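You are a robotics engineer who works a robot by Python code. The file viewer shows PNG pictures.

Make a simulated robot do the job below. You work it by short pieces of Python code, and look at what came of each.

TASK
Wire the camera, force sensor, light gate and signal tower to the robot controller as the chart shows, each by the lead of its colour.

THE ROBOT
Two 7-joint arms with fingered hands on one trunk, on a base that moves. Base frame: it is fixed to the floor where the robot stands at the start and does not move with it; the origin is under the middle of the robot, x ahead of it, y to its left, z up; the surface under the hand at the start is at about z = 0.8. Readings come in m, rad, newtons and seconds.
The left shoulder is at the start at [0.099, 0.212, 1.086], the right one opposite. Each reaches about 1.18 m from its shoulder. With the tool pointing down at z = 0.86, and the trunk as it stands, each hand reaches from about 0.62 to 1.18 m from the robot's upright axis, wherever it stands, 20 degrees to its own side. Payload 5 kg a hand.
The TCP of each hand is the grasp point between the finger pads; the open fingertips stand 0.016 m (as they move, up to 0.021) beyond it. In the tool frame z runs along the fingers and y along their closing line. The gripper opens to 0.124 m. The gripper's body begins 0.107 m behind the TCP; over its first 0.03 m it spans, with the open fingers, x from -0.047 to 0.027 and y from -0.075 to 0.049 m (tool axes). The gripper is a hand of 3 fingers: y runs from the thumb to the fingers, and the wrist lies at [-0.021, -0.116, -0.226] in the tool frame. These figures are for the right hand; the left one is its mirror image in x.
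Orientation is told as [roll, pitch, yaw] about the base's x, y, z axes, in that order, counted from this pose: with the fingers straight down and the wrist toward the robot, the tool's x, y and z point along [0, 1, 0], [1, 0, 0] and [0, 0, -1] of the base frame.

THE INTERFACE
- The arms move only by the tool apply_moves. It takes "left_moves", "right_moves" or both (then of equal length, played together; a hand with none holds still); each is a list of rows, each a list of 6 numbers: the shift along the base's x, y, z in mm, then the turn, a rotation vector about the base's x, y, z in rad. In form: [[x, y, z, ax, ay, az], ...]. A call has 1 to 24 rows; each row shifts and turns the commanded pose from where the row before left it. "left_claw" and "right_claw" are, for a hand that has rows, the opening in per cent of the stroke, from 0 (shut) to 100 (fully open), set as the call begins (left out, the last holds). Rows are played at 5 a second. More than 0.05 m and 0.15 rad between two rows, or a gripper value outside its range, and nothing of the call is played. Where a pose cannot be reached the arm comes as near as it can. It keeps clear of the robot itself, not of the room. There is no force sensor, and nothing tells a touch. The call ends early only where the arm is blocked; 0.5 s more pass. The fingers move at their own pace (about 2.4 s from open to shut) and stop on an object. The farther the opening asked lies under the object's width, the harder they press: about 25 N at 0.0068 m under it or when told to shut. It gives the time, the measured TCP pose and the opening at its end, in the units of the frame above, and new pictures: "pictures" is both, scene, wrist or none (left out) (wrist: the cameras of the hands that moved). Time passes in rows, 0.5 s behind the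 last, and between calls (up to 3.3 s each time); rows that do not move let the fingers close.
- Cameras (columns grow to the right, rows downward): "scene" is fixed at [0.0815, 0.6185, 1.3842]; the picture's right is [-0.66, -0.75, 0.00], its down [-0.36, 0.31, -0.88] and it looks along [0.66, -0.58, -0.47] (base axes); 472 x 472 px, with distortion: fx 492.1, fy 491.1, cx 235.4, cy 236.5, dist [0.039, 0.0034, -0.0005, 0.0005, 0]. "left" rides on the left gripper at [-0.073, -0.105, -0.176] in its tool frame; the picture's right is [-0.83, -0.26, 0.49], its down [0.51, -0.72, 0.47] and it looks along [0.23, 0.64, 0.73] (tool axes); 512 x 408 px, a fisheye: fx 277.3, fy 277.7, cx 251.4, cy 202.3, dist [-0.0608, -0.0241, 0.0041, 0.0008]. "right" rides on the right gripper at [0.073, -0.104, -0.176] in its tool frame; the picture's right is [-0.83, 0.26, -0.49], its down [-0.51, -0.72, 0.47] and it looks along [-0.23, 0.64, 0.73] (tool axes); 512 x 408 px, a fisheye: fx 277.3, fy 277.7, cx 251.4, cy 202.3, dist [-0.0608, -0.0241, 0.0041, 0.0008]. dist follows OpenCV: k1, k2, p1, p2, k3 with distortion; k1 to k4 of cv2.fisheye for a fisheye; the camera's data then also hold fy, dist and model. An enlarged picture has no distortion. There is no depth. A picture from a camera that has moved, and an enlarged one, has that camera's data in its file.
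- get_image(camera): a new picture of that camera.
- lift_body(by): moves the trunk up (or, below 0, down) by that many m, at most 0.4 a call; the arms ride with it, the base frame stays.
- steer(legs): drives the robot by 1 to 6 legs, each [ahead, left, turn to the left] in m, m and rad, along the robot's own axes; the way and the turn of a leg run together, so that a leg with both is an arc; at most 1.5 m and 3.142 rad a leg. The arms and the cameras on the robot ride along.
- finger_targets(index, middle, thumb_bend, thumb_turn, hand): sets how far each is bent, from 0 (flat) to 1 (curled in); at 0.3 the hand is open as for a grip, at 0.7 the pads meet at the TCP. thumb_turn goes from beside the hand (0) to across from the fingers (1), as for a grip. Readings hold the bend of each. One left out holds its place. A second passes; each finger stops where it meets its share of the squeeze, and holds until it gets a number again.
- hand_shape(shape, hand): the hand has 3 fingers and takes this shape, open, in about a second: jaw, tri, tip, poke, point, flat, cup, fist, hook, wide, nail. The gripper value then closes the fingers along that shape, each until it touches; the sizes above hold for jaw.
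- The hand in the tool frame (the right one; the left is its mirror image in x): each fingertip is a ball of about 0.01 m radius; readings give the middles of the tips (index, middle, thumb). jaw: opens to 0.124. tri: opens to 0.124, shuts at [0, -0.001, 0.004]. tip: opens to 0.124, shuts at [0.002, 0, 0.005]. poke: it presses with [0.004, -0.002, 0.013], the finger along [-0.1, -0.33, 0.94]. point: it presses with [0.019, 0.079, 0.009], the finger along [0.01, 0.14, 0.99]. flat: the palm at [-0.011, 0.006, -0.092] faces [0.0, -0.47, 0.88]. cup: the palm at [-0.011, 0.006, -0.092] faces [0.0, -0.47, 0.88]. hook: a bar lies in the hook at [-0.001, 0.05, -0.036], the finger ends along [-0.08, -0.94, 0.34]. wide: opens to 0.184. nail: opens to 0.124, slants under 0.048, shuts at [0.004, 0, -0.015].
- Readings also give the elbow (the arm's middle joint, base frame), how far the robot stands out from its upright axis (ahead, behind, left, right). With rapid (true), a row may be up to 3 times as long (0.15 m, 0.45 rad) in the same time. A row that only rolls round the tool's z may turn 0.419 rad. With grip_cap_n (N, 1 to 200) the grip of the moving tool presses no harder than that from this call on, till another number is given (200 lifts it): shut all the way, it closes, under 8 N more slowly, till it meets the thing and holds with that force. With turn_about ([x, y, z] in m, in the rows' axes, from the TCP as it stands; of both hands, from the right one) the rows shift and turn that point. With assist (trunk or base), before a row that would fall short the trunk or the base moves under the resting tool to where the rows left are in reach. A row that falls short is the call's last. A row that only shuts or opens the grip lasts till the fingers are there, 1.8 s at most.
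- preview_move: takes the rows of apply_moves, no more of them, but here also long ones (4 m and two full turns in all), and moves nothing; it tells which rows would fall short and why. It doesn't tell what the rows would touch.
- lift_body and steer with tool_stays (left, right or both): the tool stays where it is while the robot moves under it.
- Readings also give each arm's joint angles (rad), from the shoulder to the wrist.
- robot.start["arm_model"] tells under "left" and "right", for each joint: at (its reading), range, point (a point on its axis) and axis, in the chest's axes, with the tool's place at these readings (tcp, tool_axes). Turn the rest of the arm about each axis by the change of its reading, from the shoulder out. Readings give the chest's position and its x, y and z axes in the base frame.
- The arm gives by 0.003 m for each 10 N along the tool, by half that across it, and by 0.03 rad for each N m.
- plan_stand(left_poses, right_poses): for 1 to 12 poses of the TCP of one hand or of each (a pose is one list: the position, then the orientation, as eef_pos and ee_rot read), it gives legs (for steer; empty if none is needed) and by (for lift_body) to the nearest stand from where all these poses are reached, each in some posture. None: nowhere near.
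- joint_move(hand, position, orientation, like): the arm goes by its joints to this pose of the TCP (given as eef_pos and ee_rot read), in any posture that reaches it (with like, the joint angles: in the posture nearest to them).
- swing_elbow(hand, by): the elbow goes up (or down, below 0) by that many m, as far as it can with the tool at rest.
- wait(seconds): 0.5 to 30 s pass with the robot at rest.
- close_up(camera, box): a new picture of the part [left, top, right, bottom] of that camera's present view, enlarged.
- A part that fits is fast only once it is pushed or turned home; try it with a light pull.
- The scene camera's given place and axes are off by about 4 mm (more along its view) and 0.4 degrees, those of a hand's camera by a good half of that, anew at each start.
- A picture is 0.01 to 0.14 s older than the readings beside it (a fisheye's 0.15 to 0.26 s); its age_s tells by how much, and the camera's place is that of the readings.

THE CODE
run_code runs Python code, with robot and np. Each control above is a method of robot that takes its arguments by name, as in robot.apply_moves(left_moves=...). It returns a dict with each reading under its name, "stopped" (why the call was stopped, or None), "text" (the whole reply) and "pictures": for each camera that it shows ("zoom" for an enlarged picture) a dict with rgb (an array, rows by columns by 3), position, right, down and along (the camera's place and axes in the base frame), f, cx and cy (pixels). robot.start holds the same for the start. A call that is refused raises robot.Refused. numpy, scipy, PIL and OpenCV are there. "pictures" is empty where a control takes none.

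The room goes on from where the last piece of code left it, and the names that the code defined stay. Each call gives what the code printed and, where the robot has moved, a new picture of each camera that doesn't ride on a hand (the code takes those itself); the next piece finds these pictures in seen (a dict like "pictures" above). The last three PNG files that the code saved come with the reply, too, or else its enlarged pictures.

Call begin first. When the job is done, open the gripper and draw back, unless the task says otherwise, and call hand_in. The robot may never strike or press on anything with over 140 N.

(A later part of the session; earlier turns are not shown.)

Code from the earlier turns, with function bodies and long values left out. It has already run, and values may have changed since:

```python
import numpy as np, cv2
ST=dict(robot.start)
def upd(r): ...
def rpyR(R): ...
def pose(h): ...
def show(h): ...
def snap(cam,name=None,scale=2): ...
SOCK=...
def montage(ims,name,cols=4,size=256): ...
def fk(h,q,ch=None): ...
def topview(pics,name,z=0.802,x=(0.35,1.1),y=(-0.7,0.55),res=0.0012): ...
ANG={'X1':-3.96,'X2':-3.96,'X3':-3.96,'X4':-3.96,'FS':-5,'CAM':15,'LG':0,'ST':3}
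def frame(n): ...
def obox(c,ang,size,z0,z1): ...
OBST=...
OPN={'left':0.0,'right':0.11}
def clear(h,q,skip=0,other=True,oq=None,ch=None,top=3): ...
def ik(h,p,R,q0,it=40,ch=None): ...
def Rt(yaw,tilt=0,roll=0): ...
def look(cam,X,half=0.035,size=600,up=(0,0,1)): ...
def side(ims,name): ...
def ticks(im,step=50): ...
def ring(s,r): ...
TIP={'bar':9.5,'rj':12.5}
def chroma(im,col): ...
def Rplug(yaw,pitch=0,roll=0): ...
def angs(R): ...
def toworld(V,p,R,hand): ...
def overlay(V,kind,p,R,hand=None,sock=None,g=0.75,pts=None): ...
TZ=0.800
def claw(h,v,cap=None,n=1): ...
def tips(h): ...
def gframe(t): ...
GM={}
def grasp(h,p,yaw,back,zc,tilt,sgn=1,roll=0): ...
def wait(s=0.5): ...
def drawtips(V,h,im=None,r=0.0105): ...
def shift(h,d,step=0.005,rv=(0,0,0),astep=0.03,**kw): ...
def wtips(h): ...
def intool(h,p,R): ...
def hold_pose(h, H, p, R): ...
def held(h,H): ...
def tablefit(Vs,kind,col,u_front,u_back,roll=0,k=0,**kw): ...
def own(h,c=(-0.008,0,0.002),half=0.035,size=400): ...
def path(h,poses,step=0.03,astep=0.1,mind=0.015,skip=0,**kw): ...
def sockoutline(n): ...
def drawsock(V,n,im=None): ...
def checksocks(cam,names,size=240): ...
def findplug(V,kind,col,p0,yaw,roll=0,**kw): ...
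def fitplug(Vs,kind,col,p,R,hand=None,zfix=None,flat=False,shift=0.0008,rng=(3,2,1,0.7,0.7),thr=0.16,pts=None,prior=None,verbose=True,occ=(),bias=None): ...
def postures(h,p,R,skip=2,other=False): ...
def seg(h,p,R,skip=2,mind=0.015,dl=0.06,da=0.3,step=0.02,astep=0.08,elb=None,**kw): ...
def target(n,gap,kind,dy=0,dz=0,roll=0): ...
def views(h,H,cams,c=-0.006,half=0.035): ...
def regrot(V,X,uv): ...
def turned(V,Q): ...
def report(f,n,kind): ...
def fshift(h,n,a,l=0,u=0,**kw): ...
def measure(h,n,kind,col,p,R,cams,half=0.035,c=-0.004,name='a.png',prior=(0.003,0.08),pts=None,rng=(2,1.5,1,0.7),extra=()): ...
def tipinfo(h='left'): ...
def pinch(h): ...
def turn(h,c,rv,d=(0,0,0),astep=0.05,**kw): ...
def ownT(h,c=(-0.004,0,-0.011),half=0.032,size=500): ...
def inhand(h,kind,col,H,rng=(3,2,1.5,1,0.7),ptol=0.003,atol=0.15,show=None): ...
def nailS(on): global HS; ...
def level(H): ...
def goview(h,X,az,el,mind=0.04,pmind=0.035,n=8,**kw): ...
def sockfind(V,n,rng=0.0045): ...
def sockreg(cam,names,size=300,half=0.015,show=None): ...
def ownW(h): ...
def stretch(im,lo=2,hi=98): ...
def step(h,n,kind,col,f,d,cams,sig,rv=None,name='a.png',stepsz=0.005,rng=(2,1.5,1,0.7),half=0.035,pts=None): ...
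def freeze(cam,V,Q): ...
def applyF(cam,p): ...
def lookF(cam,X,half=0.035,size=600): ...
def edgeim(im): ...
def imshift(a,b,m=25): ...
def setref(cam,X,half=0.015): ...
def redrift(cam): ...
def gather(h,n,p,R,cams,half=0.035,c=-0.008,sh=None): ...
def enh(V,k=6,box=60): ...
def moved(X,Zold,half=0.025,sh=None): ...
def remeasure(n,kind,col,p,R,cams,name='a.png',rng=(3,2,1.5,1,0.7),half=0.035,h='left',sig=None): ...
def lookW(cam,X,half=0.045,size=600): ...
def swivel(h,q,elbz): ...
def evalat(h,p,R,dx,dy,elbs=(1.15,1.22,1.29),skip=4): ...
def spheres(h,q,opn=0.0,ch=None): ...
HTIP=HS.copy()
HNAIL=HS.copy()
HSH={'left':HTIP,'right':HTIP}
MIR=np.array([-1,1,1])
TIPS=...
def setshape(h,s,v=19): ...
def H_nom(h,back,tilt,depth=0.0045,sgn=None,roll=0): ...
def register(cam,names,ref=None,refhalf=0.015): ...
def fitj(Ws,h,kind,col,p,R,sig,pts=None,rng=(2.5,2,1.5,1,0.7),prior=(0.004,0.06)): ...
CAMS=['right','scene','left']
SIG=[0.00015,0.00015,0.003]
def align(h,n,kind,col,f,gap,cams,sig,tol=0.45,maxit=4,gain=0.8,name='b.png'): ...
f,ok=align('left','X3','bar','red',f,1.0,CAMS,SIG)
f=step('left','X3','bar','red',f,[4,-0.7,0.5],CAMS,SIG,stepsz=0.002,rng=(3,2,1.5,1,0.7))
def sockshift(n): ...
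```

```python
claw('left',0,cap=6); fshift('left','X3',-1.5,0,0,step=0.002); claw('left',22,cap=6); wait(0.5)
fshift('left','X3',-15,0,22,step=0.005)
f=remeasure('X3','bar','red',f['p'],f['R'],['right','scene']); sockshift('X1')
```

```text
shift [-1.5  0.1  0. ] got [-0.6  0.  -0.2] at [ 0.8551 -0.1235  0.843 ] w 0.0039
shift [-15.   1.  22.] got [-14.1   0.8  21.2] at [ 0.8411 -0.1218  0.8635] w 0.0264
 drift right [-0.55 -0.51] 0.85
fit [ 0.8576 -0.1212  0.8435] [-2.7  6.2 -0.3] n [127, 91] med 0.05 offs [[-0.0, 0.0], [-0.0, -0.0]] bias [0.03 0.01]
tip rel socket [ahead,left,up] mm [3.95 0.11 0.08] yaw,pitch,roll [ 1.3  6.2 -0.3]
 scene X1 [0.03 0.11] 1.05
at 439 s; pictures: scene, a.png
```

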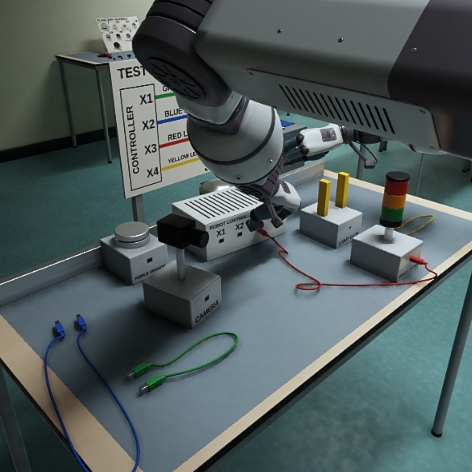

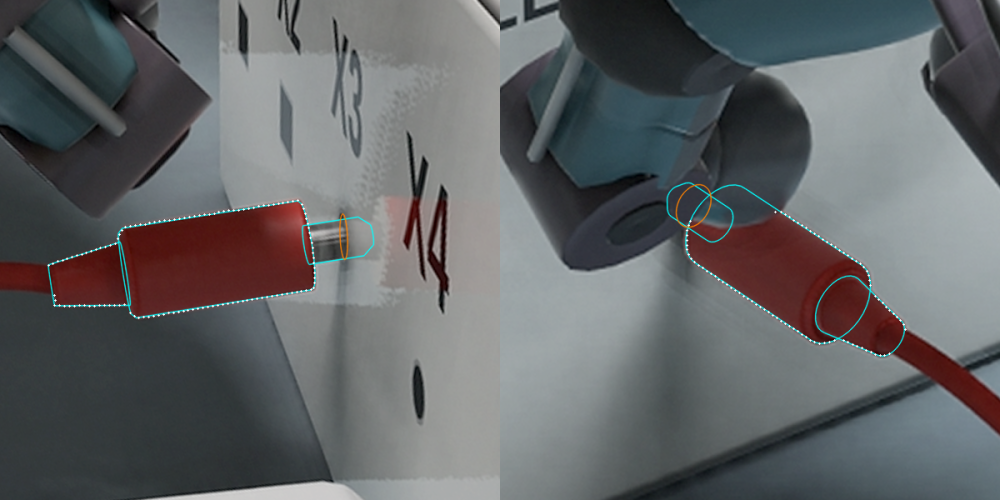

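```python
fshift('left','X3',-20,0,20,step=0.008)
setshape('left','tip',20)
def shoulder(h,f,n,back=0.027,tilt=20,dz=0.001,roll=0):
    c=f['p']-f['R'][:,0]*back; sg=1 if h=='left' else -1
    return grasp(h,c,ANG[n],0,c[2]+dz,tilt,sg,roll)
pg,Rg=shoulder('left',f,'X3')
seg('left',pg+[0,0,0.025],Rg,skip=0,mind=0.004); shift('left',[0,0,-0.025])
def showtips(h,n,f,kind,cams,name='a.png'):
    Ws=gather(h,n,f['p'],f['R'],cams,c=-0.02,half=0.035)
    montage([ticks(drawtips(V,h,overlay(V,kind,f['p'],f['R']),r=0.01)) for V in Ws],name,len(Ws),600); print(wtips(h)[[0,2]],'plug',f['p']-f['R'][:,0]*0.027)
    V=ownT(h,c=(0,0,0.004)); Hh=intool(h,f['p'],f['R']); g=fitplug([V],kind,COL,*Hh,shift=0.00005,prior=(0.002,0.01),rng=(4,3,2,1,0.7),verbose=False); t=tips(h)
    print('own: plug minus reading (world mm)',(pose(h)[1]@(g['p']-Hh[0])*1000).round(1),'pinch in plug',(g['R'].T@((t[0]+t[2])/2-g['p'])*1000).round(1))
COL='red'; showtips('left','X3',f,'bar',CAMS)
```

```text
shift [-20.    1.4  20. ] got [-20.5   0.6  19.7] at [ 0.8206 -0.1212  0.8832] w 0.0264
left [ 0.83   -0.1195  0.8727] [ 20.1  -4.  -92. ] w 0.0271 q [2.161, 0.12, -2.48, 1.295, 0.264, 0.265, 1.131] elb [0.5284, 0.2458, 1.3648] t 445.7
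  clear [(0.015, 'ctrl', 'hand0'), (0.059, 'table', 'hand1')]
shift [  0.   0. -25.] got [ -1.   -0.3 -25.5] at [ 0.829  -0.1198  0.8472] w 0.0271
 drift right [0.04 0.24] 0.82
[[ 0.8282 -0.1423  0.8434]
 [ 0.8311 -0.0976  0.8427]] plug [ 0.8308 -0.12    0.8406]
own: plug minus reading (world mm) [ 0.8 -0.2  1.4] pinch in plug [-28.9   0.1   1.3]
at 448 s; pictures: scene, a.png
```

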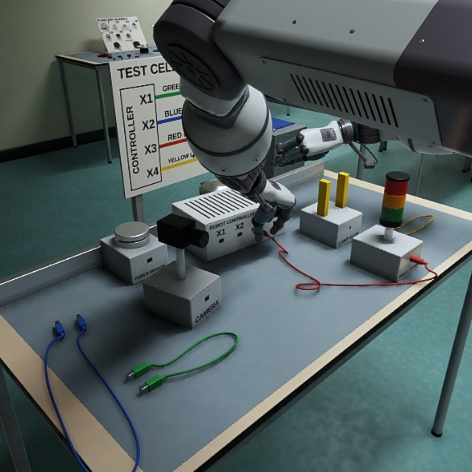

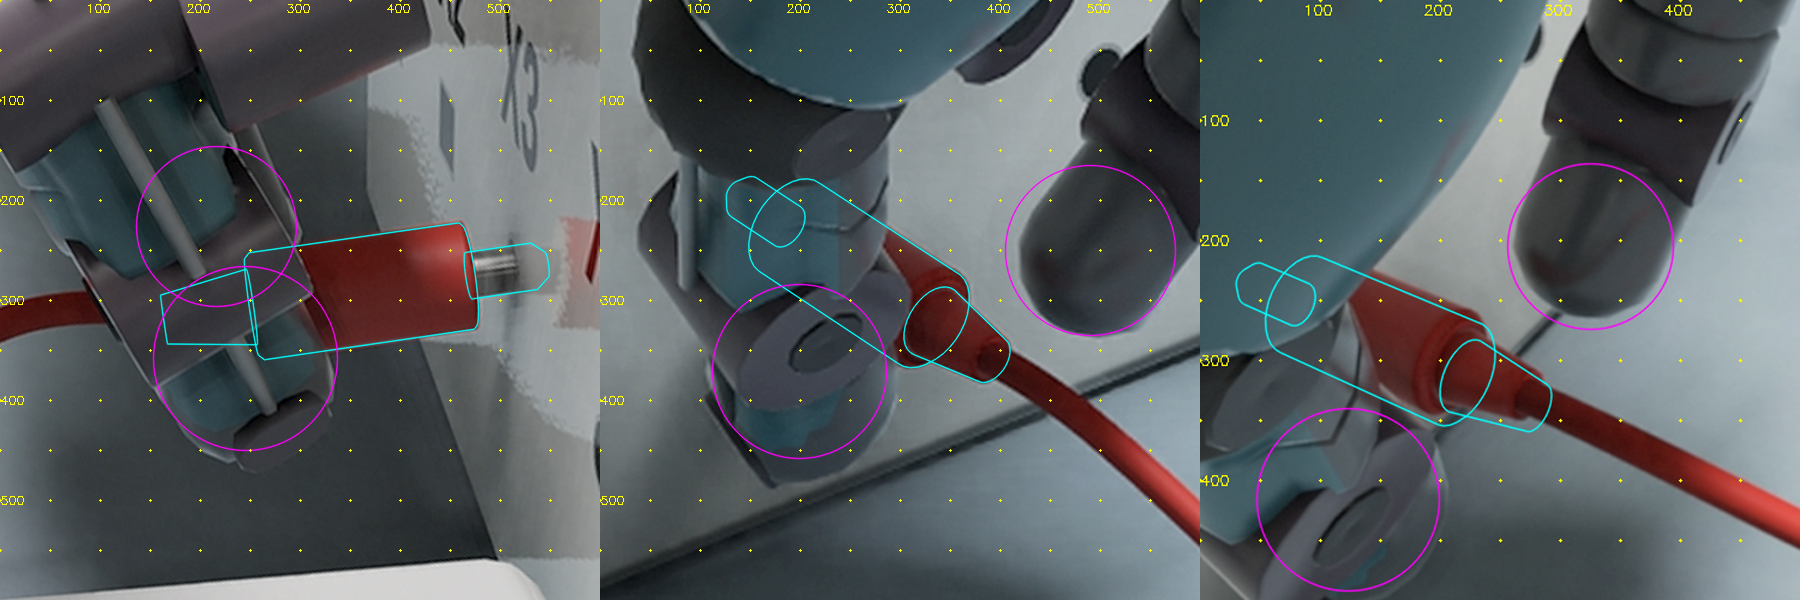

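```python
fshift('left','X3',1,0,-1,step=0.002); claw('left',0,cap=25,n=4); wait(0.5); tipinfo()
f=step('left','X3','bar','red',f,[4,0,2.2],CAMS[:2],SIG[:2],stepsz=0.002,rng=(4,3,2,1.5,1,0.7),name='b.png'); sockshift('X1')
if abs(f['a'][1])<6:
    f=step('left','X3','bar','red',f,[4,0,0.45*f['a'][1]*0.6],CAMS[:2],SIG[:2],stepsz=0.002,rng=(4,3,2,1.5,1,0.7)); sockshift('X1')
```

```text
shift [ 1.  -0.1 -1. ] got [ 1.6  0.2 -1.1] at [ 0.8306 -0.1196  0.8461] w 0.0271
t 451.4 w 0.0108 [-0.0031  0.012   0.0038] [ 0.0007 -0.015   0.0026] d 27.3
shift [ 4.  -0.3  2.2] got [ 2.4 -1.6  2. ] at [ 0.8326 -0.1211  0.8482] w 0.0087
 drift right [0.52 0.47] 0.86
fit [ 0.8594 -0.1183  0.843 ] [-1.2  2.3 -0.9] n [74, 23] med 0.07 offs [[-0.0, 0.0], [-0.0, -0.0]] bias [0.12 0.  ]
tip rel socket [ahead,left,up] mm [ 5.57  3.42 -1.04] yaw,pitch,roll [ 2.8  2.3 -0.9]
t 453.0 w 0.0087 [-0.0034  0.0101  0.0038] [-0.0009 -0.0139  0.003 ] d 24.1
 scene X1 [0.03 0.09] 0.95
shift [ 4.  -0.3  0.6] got [ 0.1 -1.6  0.4] at [ 0.8327 -0.1227  0.8486] w 0.0086
 drift right [0.37 0.51] 0.84
fit [ 0.8599 -0.1181  0.8432] [ 0.2  1.6 -1.1] n [75, 8] med 0.05 offs [[-0.0, -0.0], [-0.0, 0.0]] bias [0.13 0.  ]
tip rel socket [ahead,left,up] mm [ 6.01  3.89 -0.99] yaw,pitch,roll [ 4.2  1.6 -1.1]
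t 454.5 w 0.0086 [-0.0034  0.0101  0.0038] [-0.0024 -0.0145  0.0027] d 24.6
 scene X1 [0.03 0.09] 0.94
at 454 s; pictures: scene, b.png, a.png
```

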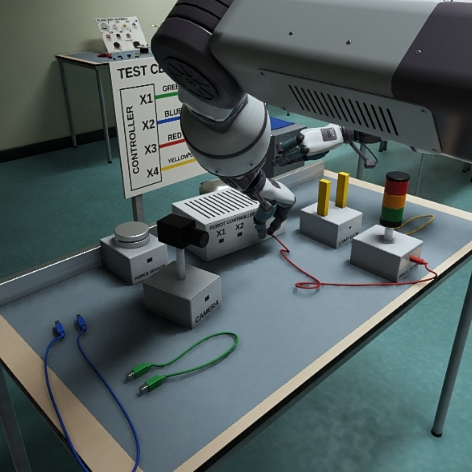

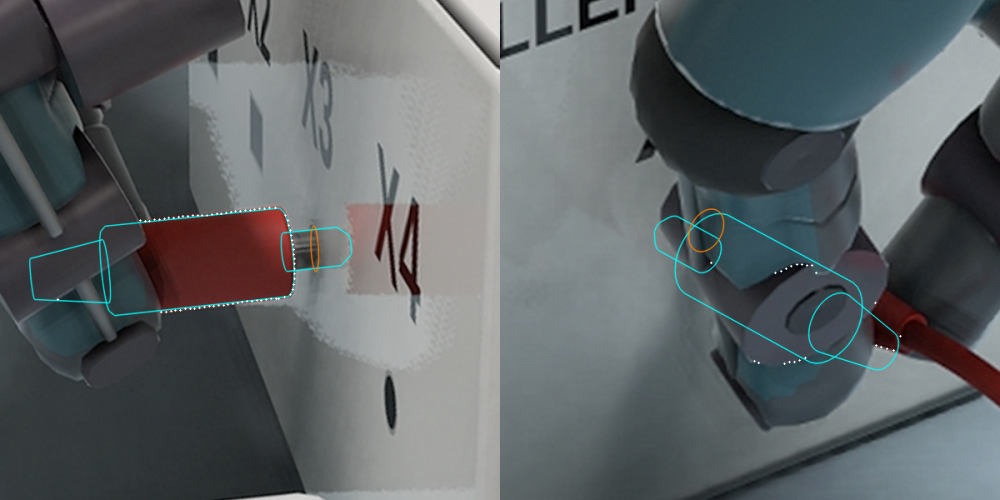

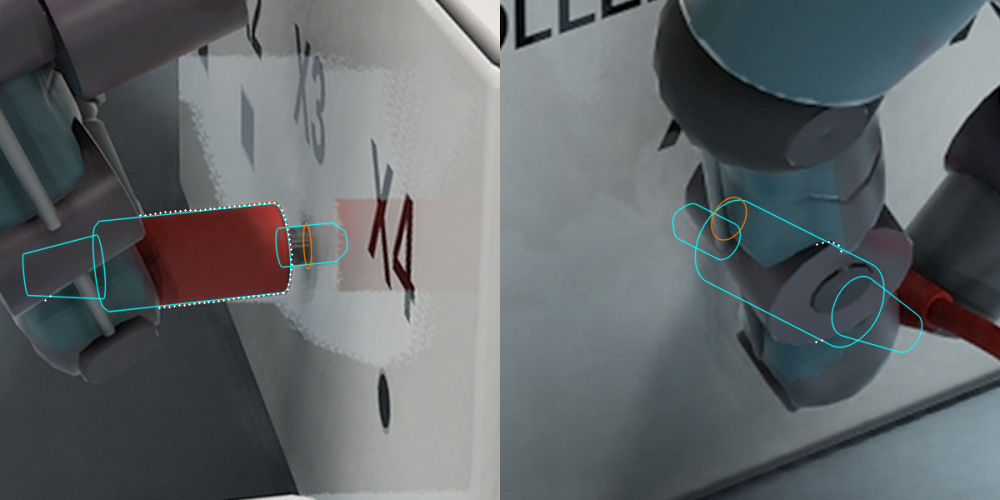

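```python
def gapview(n,cams,half=0.02,size=400,c=-0.008):
    X=np.array(SOCK[n])+frame(n)@[c,0,0]; ims=[]
    for cam in cams:
        redrift(cam); V=lookF(cam,X,half,size); ims.append(ticks(drawsock(V,n)))
    return ims
fshift('left','X3',1.5,2.8,0,step=0.002); ims=gapview('X3',['right']); sockshift('X1'); tipinfo()
fshift('left','X3',3,1,0,step=0.002); ims+=gapview('X3',['right']); sockshift('X1'); tipinfo()
side(ims,'a.png')
```

```text
shift [1.7 2.7 0. ] got [3.4 3.4 1.1] at [ 0.8361 -0.1193  0.8497] w 0.0088
 drift right [-0.21 -0.45] 0.82
 scene X1 [0.03 0.09] 0.92
t 455.7 w 0.0088 [-0.0045  0.0098  0.0039] [-0.0012 -0.0124  0.0025] d 22.5
shift [3.1 0.8 0. ] got [ 0.4 -0.2  0.2] at [ 0.8365 -0.1195  0.8499] w 0.0078
 drift right [0.37 0.15] 0.82
 scene X1 [0.03 0.09] 0.92
t 457.1 w 0.0078 [-0.0041  0.0097  0.004 ] [-0.0015 -0.0143  0.0038] d 24.1
at 457 s; pictures: scene, a.png
```

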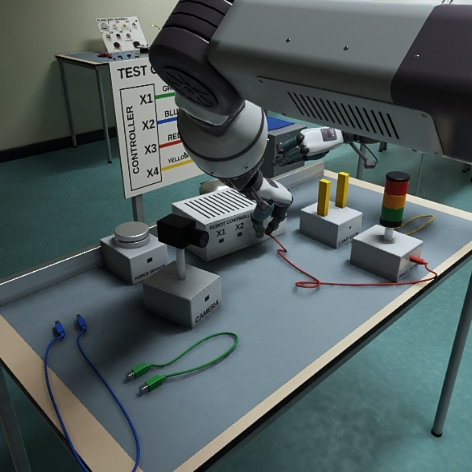

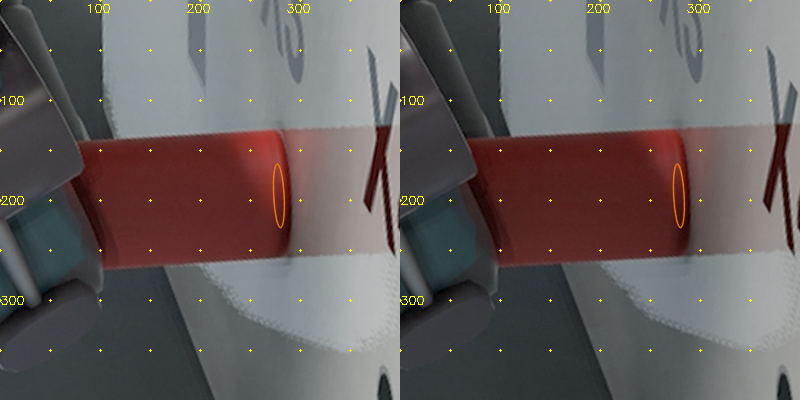

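```python
fshift('left','X3',-6,-1.8,0,step=0.002); claw('left',0,cap=4); wait(0.5); fshift('left','X3',-3,0,0,step=0.0015)
claw('left',22,cap=200); fshift('left','X3',-12,0,30,step=0.006)
p,R=target('X3',-0.0093,'bar'); f=remeasure('X3','bar','red',p,R,['right','scene']); sockshift('X1')
```

```text
shift [-6.1 -1.4  0. ] got [ 0.2  0.8 -1.1] at [ 0.8367 -0.1187  0.8488] w 0.0075
shift [-3.   0.2  0. ] got [-2.5  0.9 -0.9] at [ 0.8328 -0.1179  0.8493] w 0.0051
shift [-12.    0.8  30. ] got [-11.5   1.7  31.5] at [ 0.8224 -0.1169  0.8803] w 0.0254
 drift right [-1.09 -0.86] 0.87
fit [ 0.8631 -0.1213  0.8444] [-3.9  0.8  0. ] n [127, 72] med 0.04 offs [[0.0, -0.0], [0.0, 0.0]] bias [ 0.04 -0.01]
tip rel socket [ahead,left,up] mm [9.48 0.23 0.08] yaw,pitch,roll [0.  0.8 0. ]
 scene X1 [0.03 0.09] 0.97
at 465 s; pictures: scene, a.png
```

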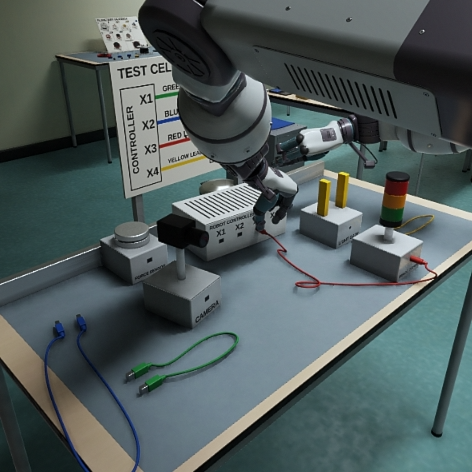

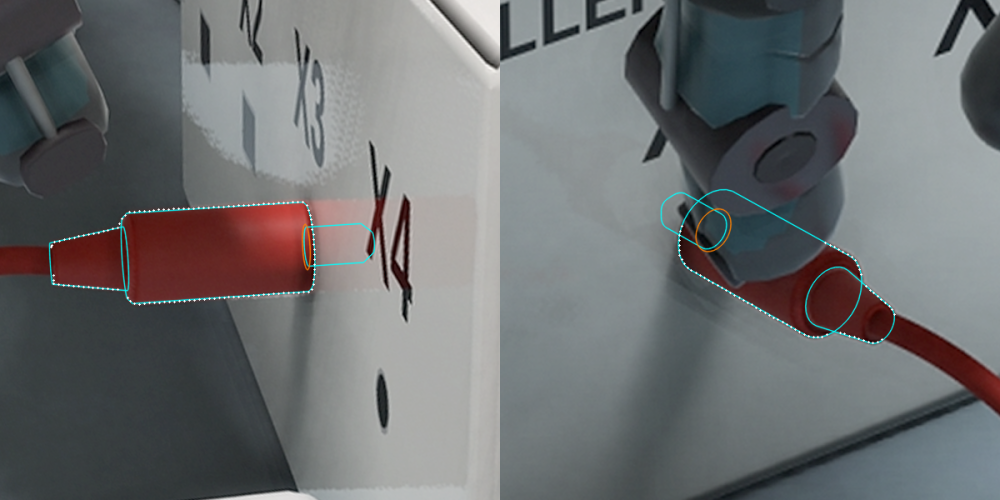

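```python
TIP['bar']=9.5
seg('left',[0.76,-0.08,0.97],pose('left')[1],skip=0,dl=0.1)
seg('left',[0.60,0.05,1.08],Rt(-60,10),skip=0,dl=0.12,step=0.03,elb=1.27)
seg('left',[0.60,0.28,1.12],Rt(-30,0),skip=0,dl=0.15,step=0.03,elb=1.15)
OBST['red3']=obox(np.array(SOCK['X3'])[:2]+frame('X3')[:2,0]*-0.022,-4,(0.044,0.013),0.838,0.851)
OBST['redST']=obox(np.array(SOCK['ST'])[:2]+frame('ST')[:2,0]*-0.022,3,(0.044,0.013),0.838,0.851)
OBST['st']=obox((0.595,-0.27),3,(0.12,0.097),TZ,0.869); OBST['tower']=obox((0.5953,-0.269),3,(0.052,0.052),0.86,1.021)
HSH['right']=HNAIL; GM['right']=gframe(TIPS['nail']*MIR)
def allpost(h,p,R,skip=2,elbs=(1.15,1.25,1.33)):
    seen_=[]
    for q5,q6,q7 in [(1.3,-1.2,0.8),(1.0,-1.3,2.2),(-1.5,1.2,-1.0),(0,-1.3,2.5),(-1.8,1.3,-2.4),(-1,1,2.2)]:
        q,e=ik(h,p,R,[1.7,0.6,-1.7,1.6,q5,q6,q7],it=80)
        if e>0.002 or any(np.sign(q[5])==s for s in seen_): continue
        seen_.append(np.sign(q[5]))
        for z in elbs:
            qq=swivel(h,q,z); print('   ',qq.round(2),'elb %.2f'%fk(h,qq)[2][3][2],clear(h,qq,skip,False))
for nm,(p,R) in {'pickY1':grasp('right',[0.7016,-0.388,0],88,0.018,0.811,28,1),'X4':grasp('right',SOCK['X4'],-4,0.024,0.849,28,1),'X4roll':grasp('right',SOCK['X4'],-4,0.024,0.849,28,1,roll=-18),'LG':grasp('right',SOCK['LG'],0,0.024,0.849,10,1)}.items():
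    print(nm); allpost('right',p,R)
HSH['right']=HTIP
```

```text
OFF by [ 1.1 -1.6 -2.5]
left [ 0.7611 -0.0816  0.9675] [ 19.7  -3.6 -91.9] w 0.0254 q [2.353, 0.284, -2.438, 1.634, -0.096, 0.176, 1.485] elb [0.4943, 0.3219, 1.4544] t 466.8
  clear [(0.109, 'ctrl', 'hand0'), (0.12, 'lgp', 'hand2')]
HALT at 1 2 (np.float64(0.006308364464606864), (0.114, 'camhead', 'hand3'), [(0.114, 'camhead', 'hand3'), (0.175, 'campost', 'hand1'), (0.177, 'cambox', 'hand1')]) [ 2.59  0.37 -2.55  1.94 -1.29  0.06  2.98]
left [ 0.7611 -0.0816  0.9675] [ 19.7  -3.6 -91.9] w 0.0254 q [2.353, 0.284, -2.438, 1.634, -0.096, 0.176, 1.485] elb [0.4943, 0.3219, 1.4544] t 466.8
Traceback (most recent call last):
  File "code97", line 3, in <module>
    seg('left',[0.60,0.05,1.08],Rt(-60,10),skip=0,dl=0.12,step=0.03,elb=1.27)
    ~~~^^^^^^^^^^^^^^^^^^^^^^^^^^^^^^^^^^^^^^^^^^^^^^^^^^^^^^^^^^^^^^^^^^^^^^
  File "code44", line 8, in seg
    print('HALT at',i,n,res[0],q.round(2)); show(h); raise RuntimeError('unsafe')
                                                     ^^^^^^^^^^^^^^^^^^^^^^^^^^^^
RuntimeError: unsafe
at 467 s; pictures: scene
```

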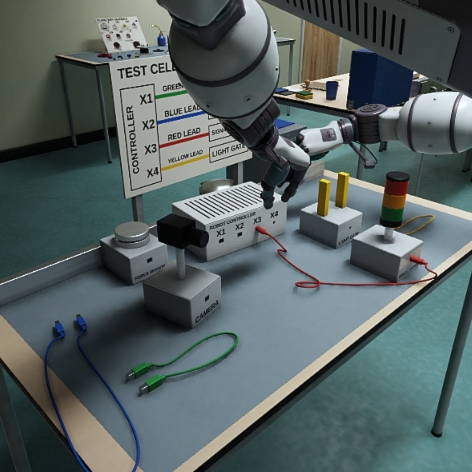

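```python
print(swivel('left',ST['left_joint angles'],1.28).round(2))
upd(robot.swing_elbow(hand='left',by=-0.16)); show('left')
seg('left',[0.60,0.05,1.08],Rt(-60,10),skip=0,dl=0.12,step=0.03,elb=1.27)
seg('left',[0.60,0.28,1.12],Rt(-30,0),skip=0,dl=0.15,step=0.03,elb=1.15)
OBST['red3']=obox(np.array(SOCK['X3'])[:2]+frame('X3')[:2,0]*-0.022,-4,(0.044,0.013),0.838,0.851)
OBST['redST']=obox(np.array(SOCK['ST'])[:2]+frame('ST')[:2,0]*-0.022,3,(0.044,0.013),0.838,0.851)
OBST['st']=obox((0.595,-0.27),3,(0.12,0.097),TZ,0.869); OBST['tower']=obox((0.5953,-0.269),3,(0.052,0.052),0.86,1.021)
HSH['right']=HNAIL; GM['right']=gframe(TIPS['nail']*MIR)
def allpost(h,p,R,skip=2,elbs=(1.15,1.25,1.33)):
    seen_=[]
    for q5,q6,q7 in [(1.3,-1.2,0.8),(1.0,-1.3,2.2),(-1.5,1.2,-1.0),(0,-1.3,2.5),(-1.8,1.3,-2.4),(-1,1,2.2)]:
        q,e=ik(h,p,R,[1.7,0.6,-1.7,1.6,q5,q6,q7],it=80)
        if e>0.002 or any(np.sign(q[5])==s for s in seen_): continue
        seen_.append(np.sign(q[5]))
        for z in elbs:
            qq=swivel(h,q,z); print('   ',qq.round(2),'elb %.2f'%fk(h,qq)[2][3][2],clear(h,qq,skip,False))
for nm,(p,R) in {'pickY1':grasp('right',[0.7016,-0.388,0],88,0.018,0.811,28,1),'X4':grasp('right',SOCK['X4'],-4,0.024,0.849,28,1),'X4roll':grasp('right',SOCK['X4'],-4,0.024,0.849,28,1,roll=-18),'LG':grasp('right',SOCK['LG'],0,0.024,0.849,10,1)}.items():
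    print(nm); allpost('right',p,R)
HSH['right']=HTIP
```

```text
[ 1.93  0.52 -1.79  1.63 -1.48  0.57  2.47]
left [ 0.7599 -0.0806  0.9695] [ 19.5  -3.7 -91.8] w 0.0254 q [1.983, 0.513, -1.862, 1.635, -1.426, 0.524, 2.461] elb [0.4892, 0.418, 1.2996] t 469.1
left [0.5993 0.0481 1.0796] [ 10.3   0.1 -59.9] w 0.0254 q [1.052, 0.375, -0.435, 2.222, -2.272, 1.838, 3.012] elb [0.3601, 0.3708, 0.9667] t 474.4
  clear [(0.117, 'table', 'fore0'), (0.143, 'camhead', 'hand1')]
HALT at 1 2 (np.float64(0.010743886287973469), (0.107, 'table', 'fore0'), [(0.108, 'camhead', 'hand0'), (0.113, 'table', 'fore0'), (0.18, 'campost', 'hand0')]) [ 0.95  0.35 -0.1   2.25 -2.3   1.99  2.98]
left [0.5993 0.0481 1.0796] [ 10.3   0.1 -59.9] w 0.0254 q [1.052, 0.375, -0.435, 2.222, -2.272, 1.838, 3.012] elb [0.3601, 0.3708, 0.9667] t 474.4
Traceback (most recent call last):
  File "code98", line 4, in <module>
    seg('left',[0.60,0.28,1.12],Rt(-30,0),skip=0,dl=0.15,step=0.03,elb=1.15)
    ~~~^^^^^^^^^^^^^^^^^^^^^^^^^^^^^^^^^^^^^^^^^^^^^^^^^^^^^^^^^^^^^^^^^^^^^
  File "code44", line 8, in seg
    print('HALT at',i,n,res[0],q.round(2)); show(h); raise RuntimeError('unsafe')
                                                     ^^^^^^^^^^^^^^^^^^^^^^^^^^^^
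RuntimeError: unsafe
at 474 s; pictures: scene
```

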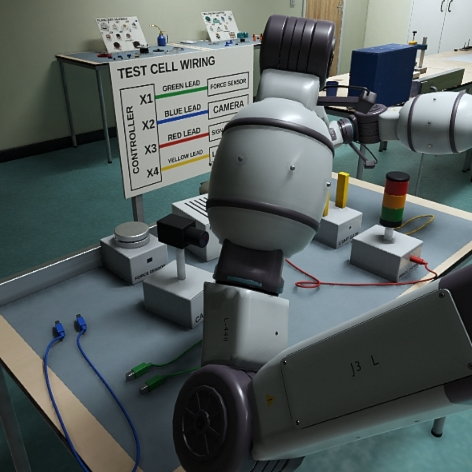

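```python
def jmove(h,p,R,qlike,elbz=None,mind=0.05,go=True):
    q,e=ik(h,np.array(p,float),R,qlike,it=100)
    if elbz: q=swivel(h,q,elbz)
    q0=np.array(ST[h+'_joint angles']); cs=[clear(h,q0+(q-q0)*t)[0] for t in np.linspace(0,1,30)]; ps=np.array([fk(h,q0+(q-q0)*t)[0] for t in np.linspace(0,1,30)])
    print('err %.4f'%e,q.round(2),'worst',min(cs),'range',ps.min(0),ps.max(0))
    if go and e<0.002 and min(cs)[0]>min(mind,cs[0][0]-0.001):
        upd(robot.joint_move(hand=h,position=[float(x) for x in p],orientation=[float(x) for x in rpyR(R)],like=[float(x) for x in q])); show(h); return True
    return False
jmove('left',[0.62,0.25,1.2],Rt(-30,0,15),[1.6,0.8,-1.0,2.0,1.1,-1.4,0.5],1.15)
```

```text
err 0.0000 [ 1.11  1.1  -0.33  2.26  1.24 -1.29  0.36] worst (0.117, 'table', 'fore0') range [ 0.5167 -0.0433  1.0795] [0.716  0.2501 1.4663]
left [0.6198 0.2504 1.2004] [  0.1 -15.3 -29.9] w 0.0254 q [1.288, 1.234, -0.567, 2.262, 1.283, -1.14, 0.419] elb [0.216, 0.6591, 1.2101] t 481.2
at 481 s; pictures: scene
```

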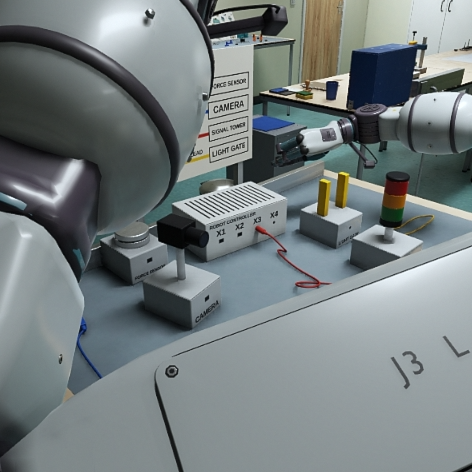

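```python
OBST['red3']=obox(np.array(SOCK['X3'])[:2]+frame('X3')[:2,0]*-0.022,-4,(0.044,0.013),0.838,0.851)
OBST['redST']=obox(np.array(SOCK['ST'])[:2]+frame('ST')[:2,0]*-0.022,3,(0.044,0.013),0.838,0.851)
OBST['st']=obox((0.595,-0.27),3,(0.12,0.097),TZ,0.869); OBST['tower']=obox((0.5953,-0.269),3,(0.052,0.052),0.86,1.021)
HSH['right']=HNAIL; GM['right']=gframe(TIPS['nail']*MIR)
def allpost(h,p,R,skip=2,elbs=(1.15,1.25,1.33)):
    seen_=[]
    for q5,q6,q7 in [(1.3,-1.2,0.8),(1.0,-1.3,2.2),(-1.5,1.2,-1.0),(0,-1.3,2.5),(-1.8,1.3,-2.4),(-1,1,2.2)]:
        q,e=ik(h,p,R,[1.7,0.6,-1.7,1.6,q5,q6,q7],it=80)
        if e>0.002 or any(np.sign(q[5])==s for s in seen_): continue
        seen_.append(np.sign(q[5]))
        for z in elbs:
            qq=swivel(h,q,z); print('   ',qq.round(2),'elb %.2f'%fk(h,qq)[2][3][2],clear(h,qq,skip,False))
for nm,(p,R) in {'pickY1':grasp('right',[0.7016,-0.388,0],88,0.018,0.811,28,1),'X4':grasp('right',SOCK['X4'],-4,0.024,0.849,28,1),'X4roll':grasp('right',SOCK['X4'],-4,0.024,0.849,28,1,roll=-18),'LG':grasp('right',SOCK['LG'],0,0.024,0.849,10,1),'X4nat':grasp('right',SOCK['X4'],-4,0.024,0.849,28,-1,roll=-10),'LGnat':grasp('right',SOCK['LG'],0,0.024,0.849,15,-1,roll=10)}.items():
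    print(nm); allpost('right',p,R,elbs=(1.2,1.32))
HSH['right']=HTIP; show('right')
```

```text
pickY1
    [ 1.42  1.26 -1.57  1.67  1.25 -0.3   0.84] elb 1.20 [(-0.0, 'table', 'hand3'), (0.056, 'lg', 'hand2'), (0.074, 'st', 'hand3')]
    [ 2.14  1.11 -2.55  1.67 -0.43 -0.06  2.81] elb 1.31 [(-0.001, 'table', 'hand3'), (0.056, 'lg', 'hand2'), (0.074, 'st', 'hand3')]
    [ 1.43  1.26 -1.59  1.67 -1.9   0.29 -2.3 ] elb 1.20 [(-0.0, 'table', 'hand3'), (0.056, 'lg', 'hand2'), (0.074, 'st', 'hand3')]
    [ 2.08  1.14 -2.45  1.67 -2.84  0.06 -1.11] elb 1.29 [(-0.0, 'table', 'hand3'), (0.056, 'lg', 'hand2'), (0.074, 'st', 'hand3')]
X4
    [ 1.69  0.43 -1.76  1.41  0.76 -1.74  2.98] elb 1.17 [(-0.011, 'red3', 'hand3'), (0.005, 'ctrl', 'hand3'), (0.011, 'tower', 'fore4')]
    [ 1.69  0.43 -1.76  1.41  0.76 -1.74  2.98] elb 1.17 [(-0.011, 'red3', 'hand3'), (0.005, 'ctrl', 'hand3'), (0.011, 'tower', 'fore4')]
    [ 1.77  0.41 -1.88  1.41 -2.29  1.68 -0.1 ] elb 1.20 [(-0.011, 'red3', 'hand3'), (0.005, 'ctrl', 'hand3'), (0.018, 'lg', 'hand4')]
    [ 2.06  0.24 -2.39  1.41 -1.9   1.38  0.07] elb 1.32 [(-0.011, 'red3', 'hand3'), (0.005, 'ctrl', 'hand3'), (0.018, 'lg', 'hand4')]
X4roll
    [ 1.75  0.58 -1.8   1.54  0.85 -1.42  2.96] elb 1.20 [(0.0, 'red3', 'hand3'), (0.001, 'lgp', 'hand9'), (0.006, 'ctrl', 'hand2')]
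    [ 1.78  0.57 -1.85  1.54  0.88 -1.39  2.98] elb 1.21 [(0.0, 'red3', 'hand3'), (0.001, 'lgp', 'hand9'), (0.006, 'ctrl', 'hand2')]
    [ 1.75  0.58 -1.8   1.54 -2.29  1.42 -0.18] elb 1.20 [(0.0, 'red3', 'hand3'), (0.001, 'lgp', 'hand9'), (0.006, 'ctrl', 'hand2')]
    [ 2.07  0.43 -2.3   1.54 -2.02  1.13  0.02] elb 1.32 [(0.0, 'red3', 'hand3'), (0.001, 'lgp', 'hand9'), (0.006, 'ctrl', 'hand2')]
LG
    [ 1.72  0.77 -1.79  1.78  0.92 -1.81  2.81] elb 1.20 [(-0.006, 'tower', 'hand11'), (0.004, 'st', 'hand5'), (0.006, 'lg', 'hand3')]
    [ 2.08  0.63 -2.3   1.78  1.18 -1.52  2.98] elb 1.32 [(-0.006, 'tower', 'hand11'), (0.004, 'st', 'hand5'), (0.006, 'lg', 'hand3')]
    [ 1.72  0.77 -1.79  1.78 -2.22  1.81 -0.33] elb 1.20 [(-0.006, 'tower', 'hand11'), (0.004, 'st', 'hand5'), (0.006, 'lg', 'hand3')]
    [ 2.08  0.63 -2.3   1.78 -1.96  1.52 -0.16] elb 1.32 [(-0.006, 'tower', 'hand11'), (0.004, 'st', 'hand5'), (0.006, 'lg', 'hand3')]
X4nat
    [ 1.71  0.77 -1.72  1.5   1.39 -0.52 -0.77] elb 1.20 [(-0.002, 'red3', 'hand2'), (-0.001, 'ctrl', 'hand5'), (0.0, 'lgp', 'hand11')]
    [ 2.08  0.63 -2.32  1.5   1.72 -0.18 -0.75] elb 1.32 [(-0.002, 'red3', 'hand2'), (-0.001, 'ctrl', 'hand5'), (0.0, 'lgp', 'hand11')]
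    [ 1.72  0.77 -1.73  1.5  -1.75  0.51  2.38] elb 1.20 [(-0.002, 'red3', 'hand2'), (-0.001, 'ctrl', 'hand5'), (0.0, 'lgp', 'hand11')]
    [ 2.08  0.63 -2.32  1.5  -1.43  0.18  2.39] elb 1.32 [(-0.002, 'red3', 'hand2'), (-0.001, 'ctrl', 'hand5'), (0.0, 'lgp', 'hand11')]
LGnat
    [ 1.58  1.1  -1.63  1.57  2.38 -0.72 -1.72] elb 1.20 [(0.007, 'lg', 'hand3'), (0.019, 'tower', 'hand9'), (0.02, 'st', 'hand6')]
    [ 1.98  1.03 -2.21  1.57  2.84 -0.61 -2.03] elb 1.28 [(0.007, 'lg', 'hand3'), (0.019, 'tower', 'hand9'), (0.02, 'st', 'hand6')]
    [ 1.58  1.1  -1.63  1.57 -0.76  0.72  1.43] elb 1.20 [(0.007, 'lg', 'hand3'), (0.019, 'tower', 'hand9'), (0.02, 'st', 'hand6')]
    [ 2.14  0.95 -2.46  1.57  0.    0.59  0.89] elb 1.32 [(0.007, 'lg', 'hand3'), (0.019, 'tower', 'hand9'), (0.02, 'st', 'hand6')]
right [ 0.9546 -0.2847  0.9526] [-53.7 -21.3  97.8] w 0.0046 q [1.443, 0.789, -1.171, 1.054, -0.483, 0.757, 0.707] elb [0.3761, -0.5283, 1.1303] t 481.2
at 481 s; pictures: none, as the robot has not moved
```

```python
HNAIL[3]=[0.002,-0.042,-0.022,0.0135]; HNAIL[2]=[0.005,0.035,-0.019,0.012]
HSH['right']=HNAIL; OPN['right']=0
qb=[2.0,0.5,-2.2,1.5,-2.0,1.3,0]
def ev(h,p,R,q0=qb,z=1.3,skip=2):
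    q,e=ik(h,p,R,q0,it=80); q=swivel(h,q,z); return ('X' if e>0.002 else ''),q[4:].round(1),clear(h,q,skip,False,top=3)
for tl in (10,18):
    for ro in (-8,-14): print('X4',tl,ro,*ev('right',*grasp('right',SOCK['X4'],-4,0.024,0.849,tl,1,roll=ro)))
for tl in (0,8,15):
    for ro in (0,12,24): print('LG',tl,ro,*ev('right',*grasp('right',SOCK['LG'],0,0.024,0.849,tl,1,roll=ro)))
for tl in (-5,5):
    for y in (-0.44,-0.40,-0.36,-0.32,-0.27): print('gap',tl,y,*ev('right',*grasp('right',[0.70,y,0],0,0.0,0.89,tl,1)))
HSH['right']=HTIP
```

```text
X4 10 -8  [-1.7  1.4 -0.3] [(-0.003, 'red3', 'hand3'), (0.008, 'ctrl', 'hand3'), (0.013, 'lg', 'hand4')]
X4 10 -14  [-1.7  1.3 -0.4] [(0.001, 'red3', 'hand3'), (0.008, 'ctrl', 'hand3'), (0.008, 'lgp', 'hand9')]
X4 18 -8  [-1.8  1.4 -0.2] [(-0.003, 'red3', 'hand3'), (0.009, 'ctrl', 'hand3'), (0.013, 'lg', 'hand4')]
X4 18 -14  [-1.9  1.3 -0.2] [(0.001, 'red3', 'hand3'), (0.007, 'lgp', 'hand9'), (0.009, 'ctrl', 'hand2')]
LG 0 0  [-1.9  1.6 -0.4] [(0.007, 'st', 'hand5'), (0.008, 'lg', 'hand3'), (0.016, 'tower', 'hand9')]
LG 0 12  [-1.9  1.7 -0.3] [(0.007, 'lg', 'hand6'), (0.008, 'st', 'hand5'), (0.014, 'tower', 'fore5')]
LG 0 24  [-1.8  1.8 -0.2] [(0.004, 'lg', 'hand6'), (0.01, 'st', 'hand5'), (0.017, 'tower', 'fore5')]
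LG 8 0  [-2.   1.6 -0.2] [(-0.002, 'tower', 'hand11'), (0.004, 'st', 'hand5'), (0.008, 'lg', 'hand3')]
LG 8 12  [-2.   1.7 -0.1] [(0.002, 'tower', 'hand9'), (0.003, 'st', 'hand5'), (0.007, 'lg', 'hand3')]
LG 8 24  [-1.9  1.8 -0.1] [(0.003, 'tower', 'hand9'), (0.004, 'st', 'hand5'), (0.006, 'lg', 'hand3')]
LG 15 0  [-2.1  1.6 -0.1] [(-0.016, 'tower', 'hand11'), (0.002, 'st', 'hand5'), (0.009, 'lg', 'hand3')]
LG 15 12  [-2.   1.7 -0. ] [(-0.011, 'tower', 'hand9'), (-0.002, 'st', 'hand5'), (0.007, 'lg', 'hand3')]
LG 15 24  [-1.9  1.8  0.1] [(-0.008, 'tower', 'hand9'), (-0.0, 'st', 'hand5'), (0.004, 'lg', 'hand3')]
gap -5 -0.44  [-1.9  1.7 -0.7] [(0.05, 'lg', 'hand3'), (0.051, 'tower', 'fore7'), (0.056, 'lgp', 'hand10')]
gap -5 -0.4  [-1.9  1.7 -0.6] [(0.019, 'lg', 'hand3'), (0.034, 'lgp', 'hand7'), (0.04, 'tower', 'hand11')]
gap -5 -0.36  [-1.9  1.7 -0.6] [(0.015, 'lg', 'hand3'), (0.031, 'lgp', 'hand7'), (0.033, 'tower', 'hand11')]
gap -5 -0.32  [-1.8  1.7 -0.5] [(0.015, 'lg', 'hand3'), (0.031, 'lgp', 'hand7'), (0.035, 'tower', 'hand11')]
gap -5 -0.27  [-1.8  1.7 -0.5] [(0.018, 'lg', 'hand2'), (0.034, 'tower', 'hand9'), (0.035, 'lgp', 'hand7')]
gap 5 -0.44  [-2.1  1.6 -0.5] [(0.027, 'tower', 'fore7'), (0.05, 'lg', 'hand3'), (0.066, 'lgp', 'hand7')]
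gap 5 -0.4  [-2.   1.6 -0.5] [(0.017, 'tower', 'hand12'), (0.02, 'lg', 'hand3'), (0.046, 'lgp', 'hand7')]
gap 5 -0.36  [-2.   1.7 -0.4] [(0.008, 'tower', 'hand11'), (0.015, 'lg', 'hand3'), (0.037, 'st', 'hand3')]
gap 5 -0.32  [-2.   1.7 -0.4] [(0.01, 'tower', 'hand11'), (0.015, 'lg', 'hand3'), (0.038, 'st', 'hand3')]
gap 5 -0.27  [-1.9  1.7 -0.3] [(0.015, 'tower', 'hand9'), (0.018, 'lg', 'hand2'), (0.036, 'st', 'hand2')]
at 481 s; pictures: none, as the robot has not moved
```

```python
seg('right',[0.88,-0.40,1.10],pose('right')[1],skip=0,dl=0.1,step=0.03)
seg('right',[0.72,-0.55,1.18],Rt(60,-5,15),skip=0,dl=0.12,step=0.03)
jmove('right',[0.66,-0.52,1.12],Rt(0),[1.7,1.3,-1.5,1.9,-1.8,1.1,-2.4],1.27,mind=0.06)
```

```text
right [ 0.8812 -0.3993  1.1012] [-53.7 -21.3  97.8] w 0.0046 q [1.545, 1.086, -1.15, 1.286, -0.496, 0.848, 0.895] elb [0.292, -0.622, 1.207] t 485.1
  clear [(0.167, 'lgp', 'hand2'), (0.185, 'chart', 'hand0')]
right [ 0.7202 -0.5515  1.1791] [ -4.9 -15.2  61.1] w 0.0046 q [1.916, 1.333, -1.367, 1.344, -0.846, 1.227, 1.986] elb [0.2006, -0.67, 1.2967] t 489.2
  clear [(0.285, 'lgp', 'hand0'), (0.293, 'leftupper0', 'upper0')]
err 0.0000 [ 1.3   1.47 -0.76  1.91 -1.85  1.15 -2.69] worst (0.217, 'tower', 'hand1') range [ 0.66  -0.572  1.12 ] [ 0.7622 -0.4925  1.1784]
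right [ 0.6586 -0.5211  1.1211] [ 0.1 -0.1 -0.1] w 0.0046 q [1.377, 1.473, -0.841, 1.909, -1.838, 1.145, -2.686] elb [0.1326, -0.682, 1.2746] t 496.2
at 496 s; pictures: scene
```

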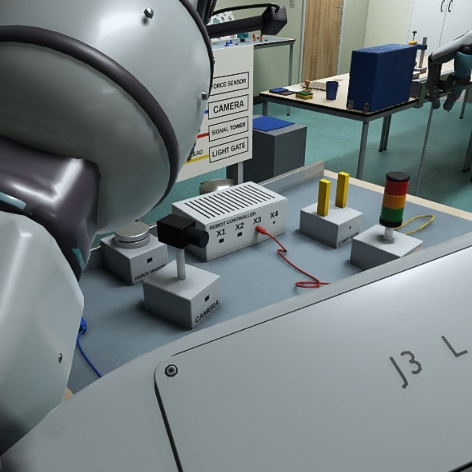

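```python
setshape('right','tip',19)
seg('right',[0.67,-0.46,0.88],Rt(0),skip=0,dl=0.12,step=0.03); wait()
Xy=[0.682,-0.395,0.806]; V=look('right',Xy,0.045,up=(1,0,0))
side([ticks(V['rgb'])],'a.png'); topview([(snap('right'),-1,1)],'b.png',x=(0.5,0.85),y=(-0.7,-0.25),res=0.0007)
```

```text
right [ 0.6712 -0.4583  0.8784] [-0.1 -0.1 -0.1] w 0.024 q [1.087, 1.328, -0.986, 1.894, -2.258, 0.85, -2.412] elb [0.167, -0.6713, 1.1966] t 502.2
  clear [(0.063, 'table', 'hand0'), (0.065, 'tower', 'hand13')]
at 503 s; pictures: scene, a.png, b.png
```

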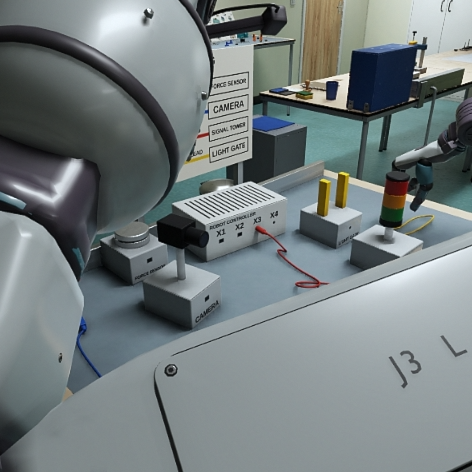

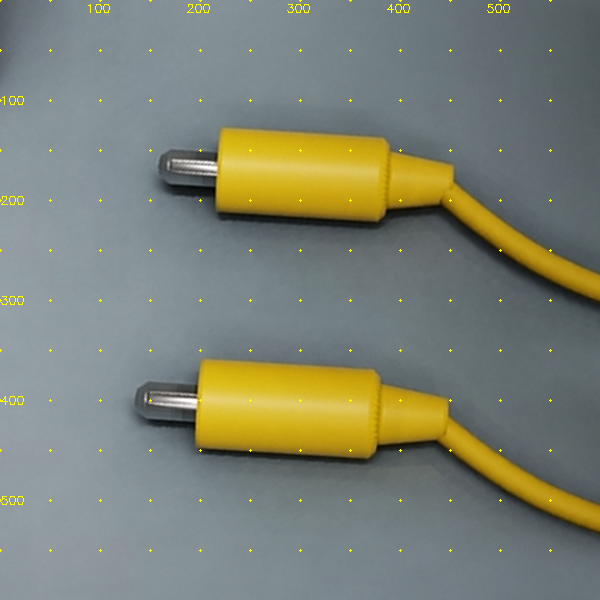

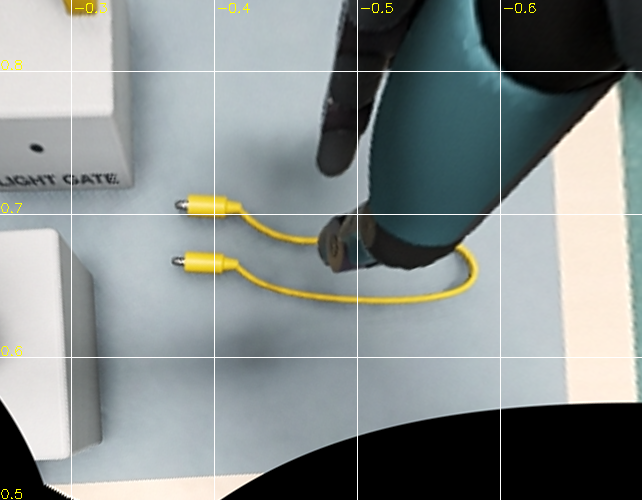

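```python
COL='yellow'
y1=tablefit([V],'bar','yellow',(218,170),(452,183)); y2=tablefit([V],'bar','yellow',(198,404),(447,417))
pg,Rg=grasp('right',y2['p'],angs(y2['R'])[0],0.015,0.8135,14,1,roll=-1)
seg('right',pg+[0,0,0.022],Rg,skip=4,dl=0.06); wait()
def owncheck(h,kind,col,f,back,sh=None):
    V=ownT(h,c=(0,0,0.012),half=0.04); Hh=intool(h,f['p'],f['R']); t,Q=pose(h)
    g=fitplug([V],kind,col,*Hh,shift=0.00005,prior=(0.002,0.03),rng=(4,3,2,1,0.7),verbose=False); tp=tips(h)
    # keep the plug at its table height: slide the fit along the view ray
    pw=t+Q@g['p']; o=t+Q@V['position']; d=(pw-o); pw=o+d*(f['p'][2]+0.001-o[2])/d[2]
    c=(wtips(h)[0]+wtips(h)[2])/2; Rw=Q@g['R']; err=(pw-Rw[:,0]*back-c); err[2]=0
    print('own: plug at',pw,angs(Rw),'pinch should move',(err*1000).round(1),'tips z',wtips(h)[[0,2],2])
    if sh is not None: sh.append(drawtips(V,h,g['ims'][0],r=0.01))
    return err
sh=[]; err=owncheck('right','bar','yellow',y2,0.015,sh); side(sh,'a.png')
```

```text
fit [ 0.7039 -0.3824  0.8063] [86.6 -0.   0. ] n [128] med 0.06 offs [[0.0, -0.1]] bias [0.06]
fit [ 0.6651 -0.3803  0.8063] [86.7 -0.  -0. ] n [128] med 0.04 offs [[0.0, -0.1]] bias [0.07]
right [ 0.6655 -0.4     0.8404] [13.7 -1.1 -6.8] w 0.024 q [0.977, 1.292, -0.969, 1.908, -2.318, 0.703, -2.138] elb [0.1659, -0.6623, 1.174] t 504.2
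  clear [(0.032, 'tower', 'hand13'), (0.058, 'lg', 'hand4')]
own: plug at [ 0.6663 -0.3808  0.8073] [87.  -0.8 -0. ] pinch should move [0.3 2.3 0. ] tips z [0.8368 0.8359]
at 505 s; pictures: scene, a.png
```

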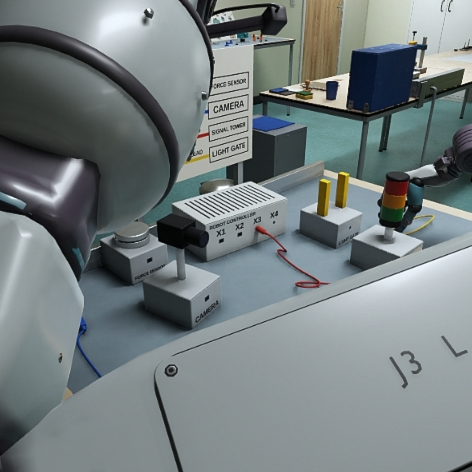

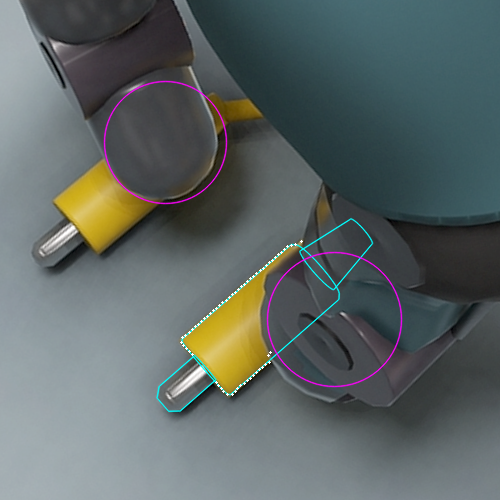

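```python
shift('right',[-0.0025,0.002,-0.0222]); print(wtips('right')[[0,2]])
claw('right',0,cap=2,n=5); wait(0.5); tipinfo('right'); O=[ownT('right',c=(0,0,0.008))['rgb']]
shift('right',[0,0,0.002]); shift('right',[-0.053,-0.004,0],step=0.008); tipinfo('right'); O.append(ownT('right',c=(0,0,0.008))['rgb'])
shift('right',[0,0,-0.002]); claw('right',20,cap=200); shift('right',[0,-0.02,0.05],step=0.01); O.append(ownT('right',c=(0,0,0.008),half=0.07)['rgb'])
side(O,'a.png'); topview([(snap('right'),-1,1)],'b.png',x=(0.5,0.85),y=(-0.7,-0.25),res=0.0007)
```

```text
shift [ -2.5   2.  -22.2] got [ -2.3   3.6 -21.9] at [ 0.6632 -0.3965  0.8183] w 0.024
[[ 0.6841 -0.3959  0.8149]
 [ 0.6418 -0.3931  0.814 ]]
t 509.0 w 0.0058 [0.0027 0.0135 0.0049] [-0.0005 -0.0123  0.0038] d 26.0
shift [0. 0. 2.] got [-0.8  0.1  1.1] at [ 0.6623 -0.3964  0.8197] w 0.0034
shift [-53.  -4.   0.] got [-52.3  -3.4   1.1] at [ 0.61   -0.3998  0.8208] w 0.0024
t 512.6 w 0.0024 [0.0027 0.0111 0.0046] [ 0.0003 -0.0097  0.004 ] d 20.9
shift [ 0.  0. -2.] got [ 0.1  0.1 -0.5] at [ 0.6101 -0.3997  0.8203] w 0.0014
shift [  0. -20.  50.] got [  1.  -18.6  50.2] at [ 0.6099 -0.4191  0.868 ] w 0.0267
at 517 s; pictures: scene, a.png, b.png
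```

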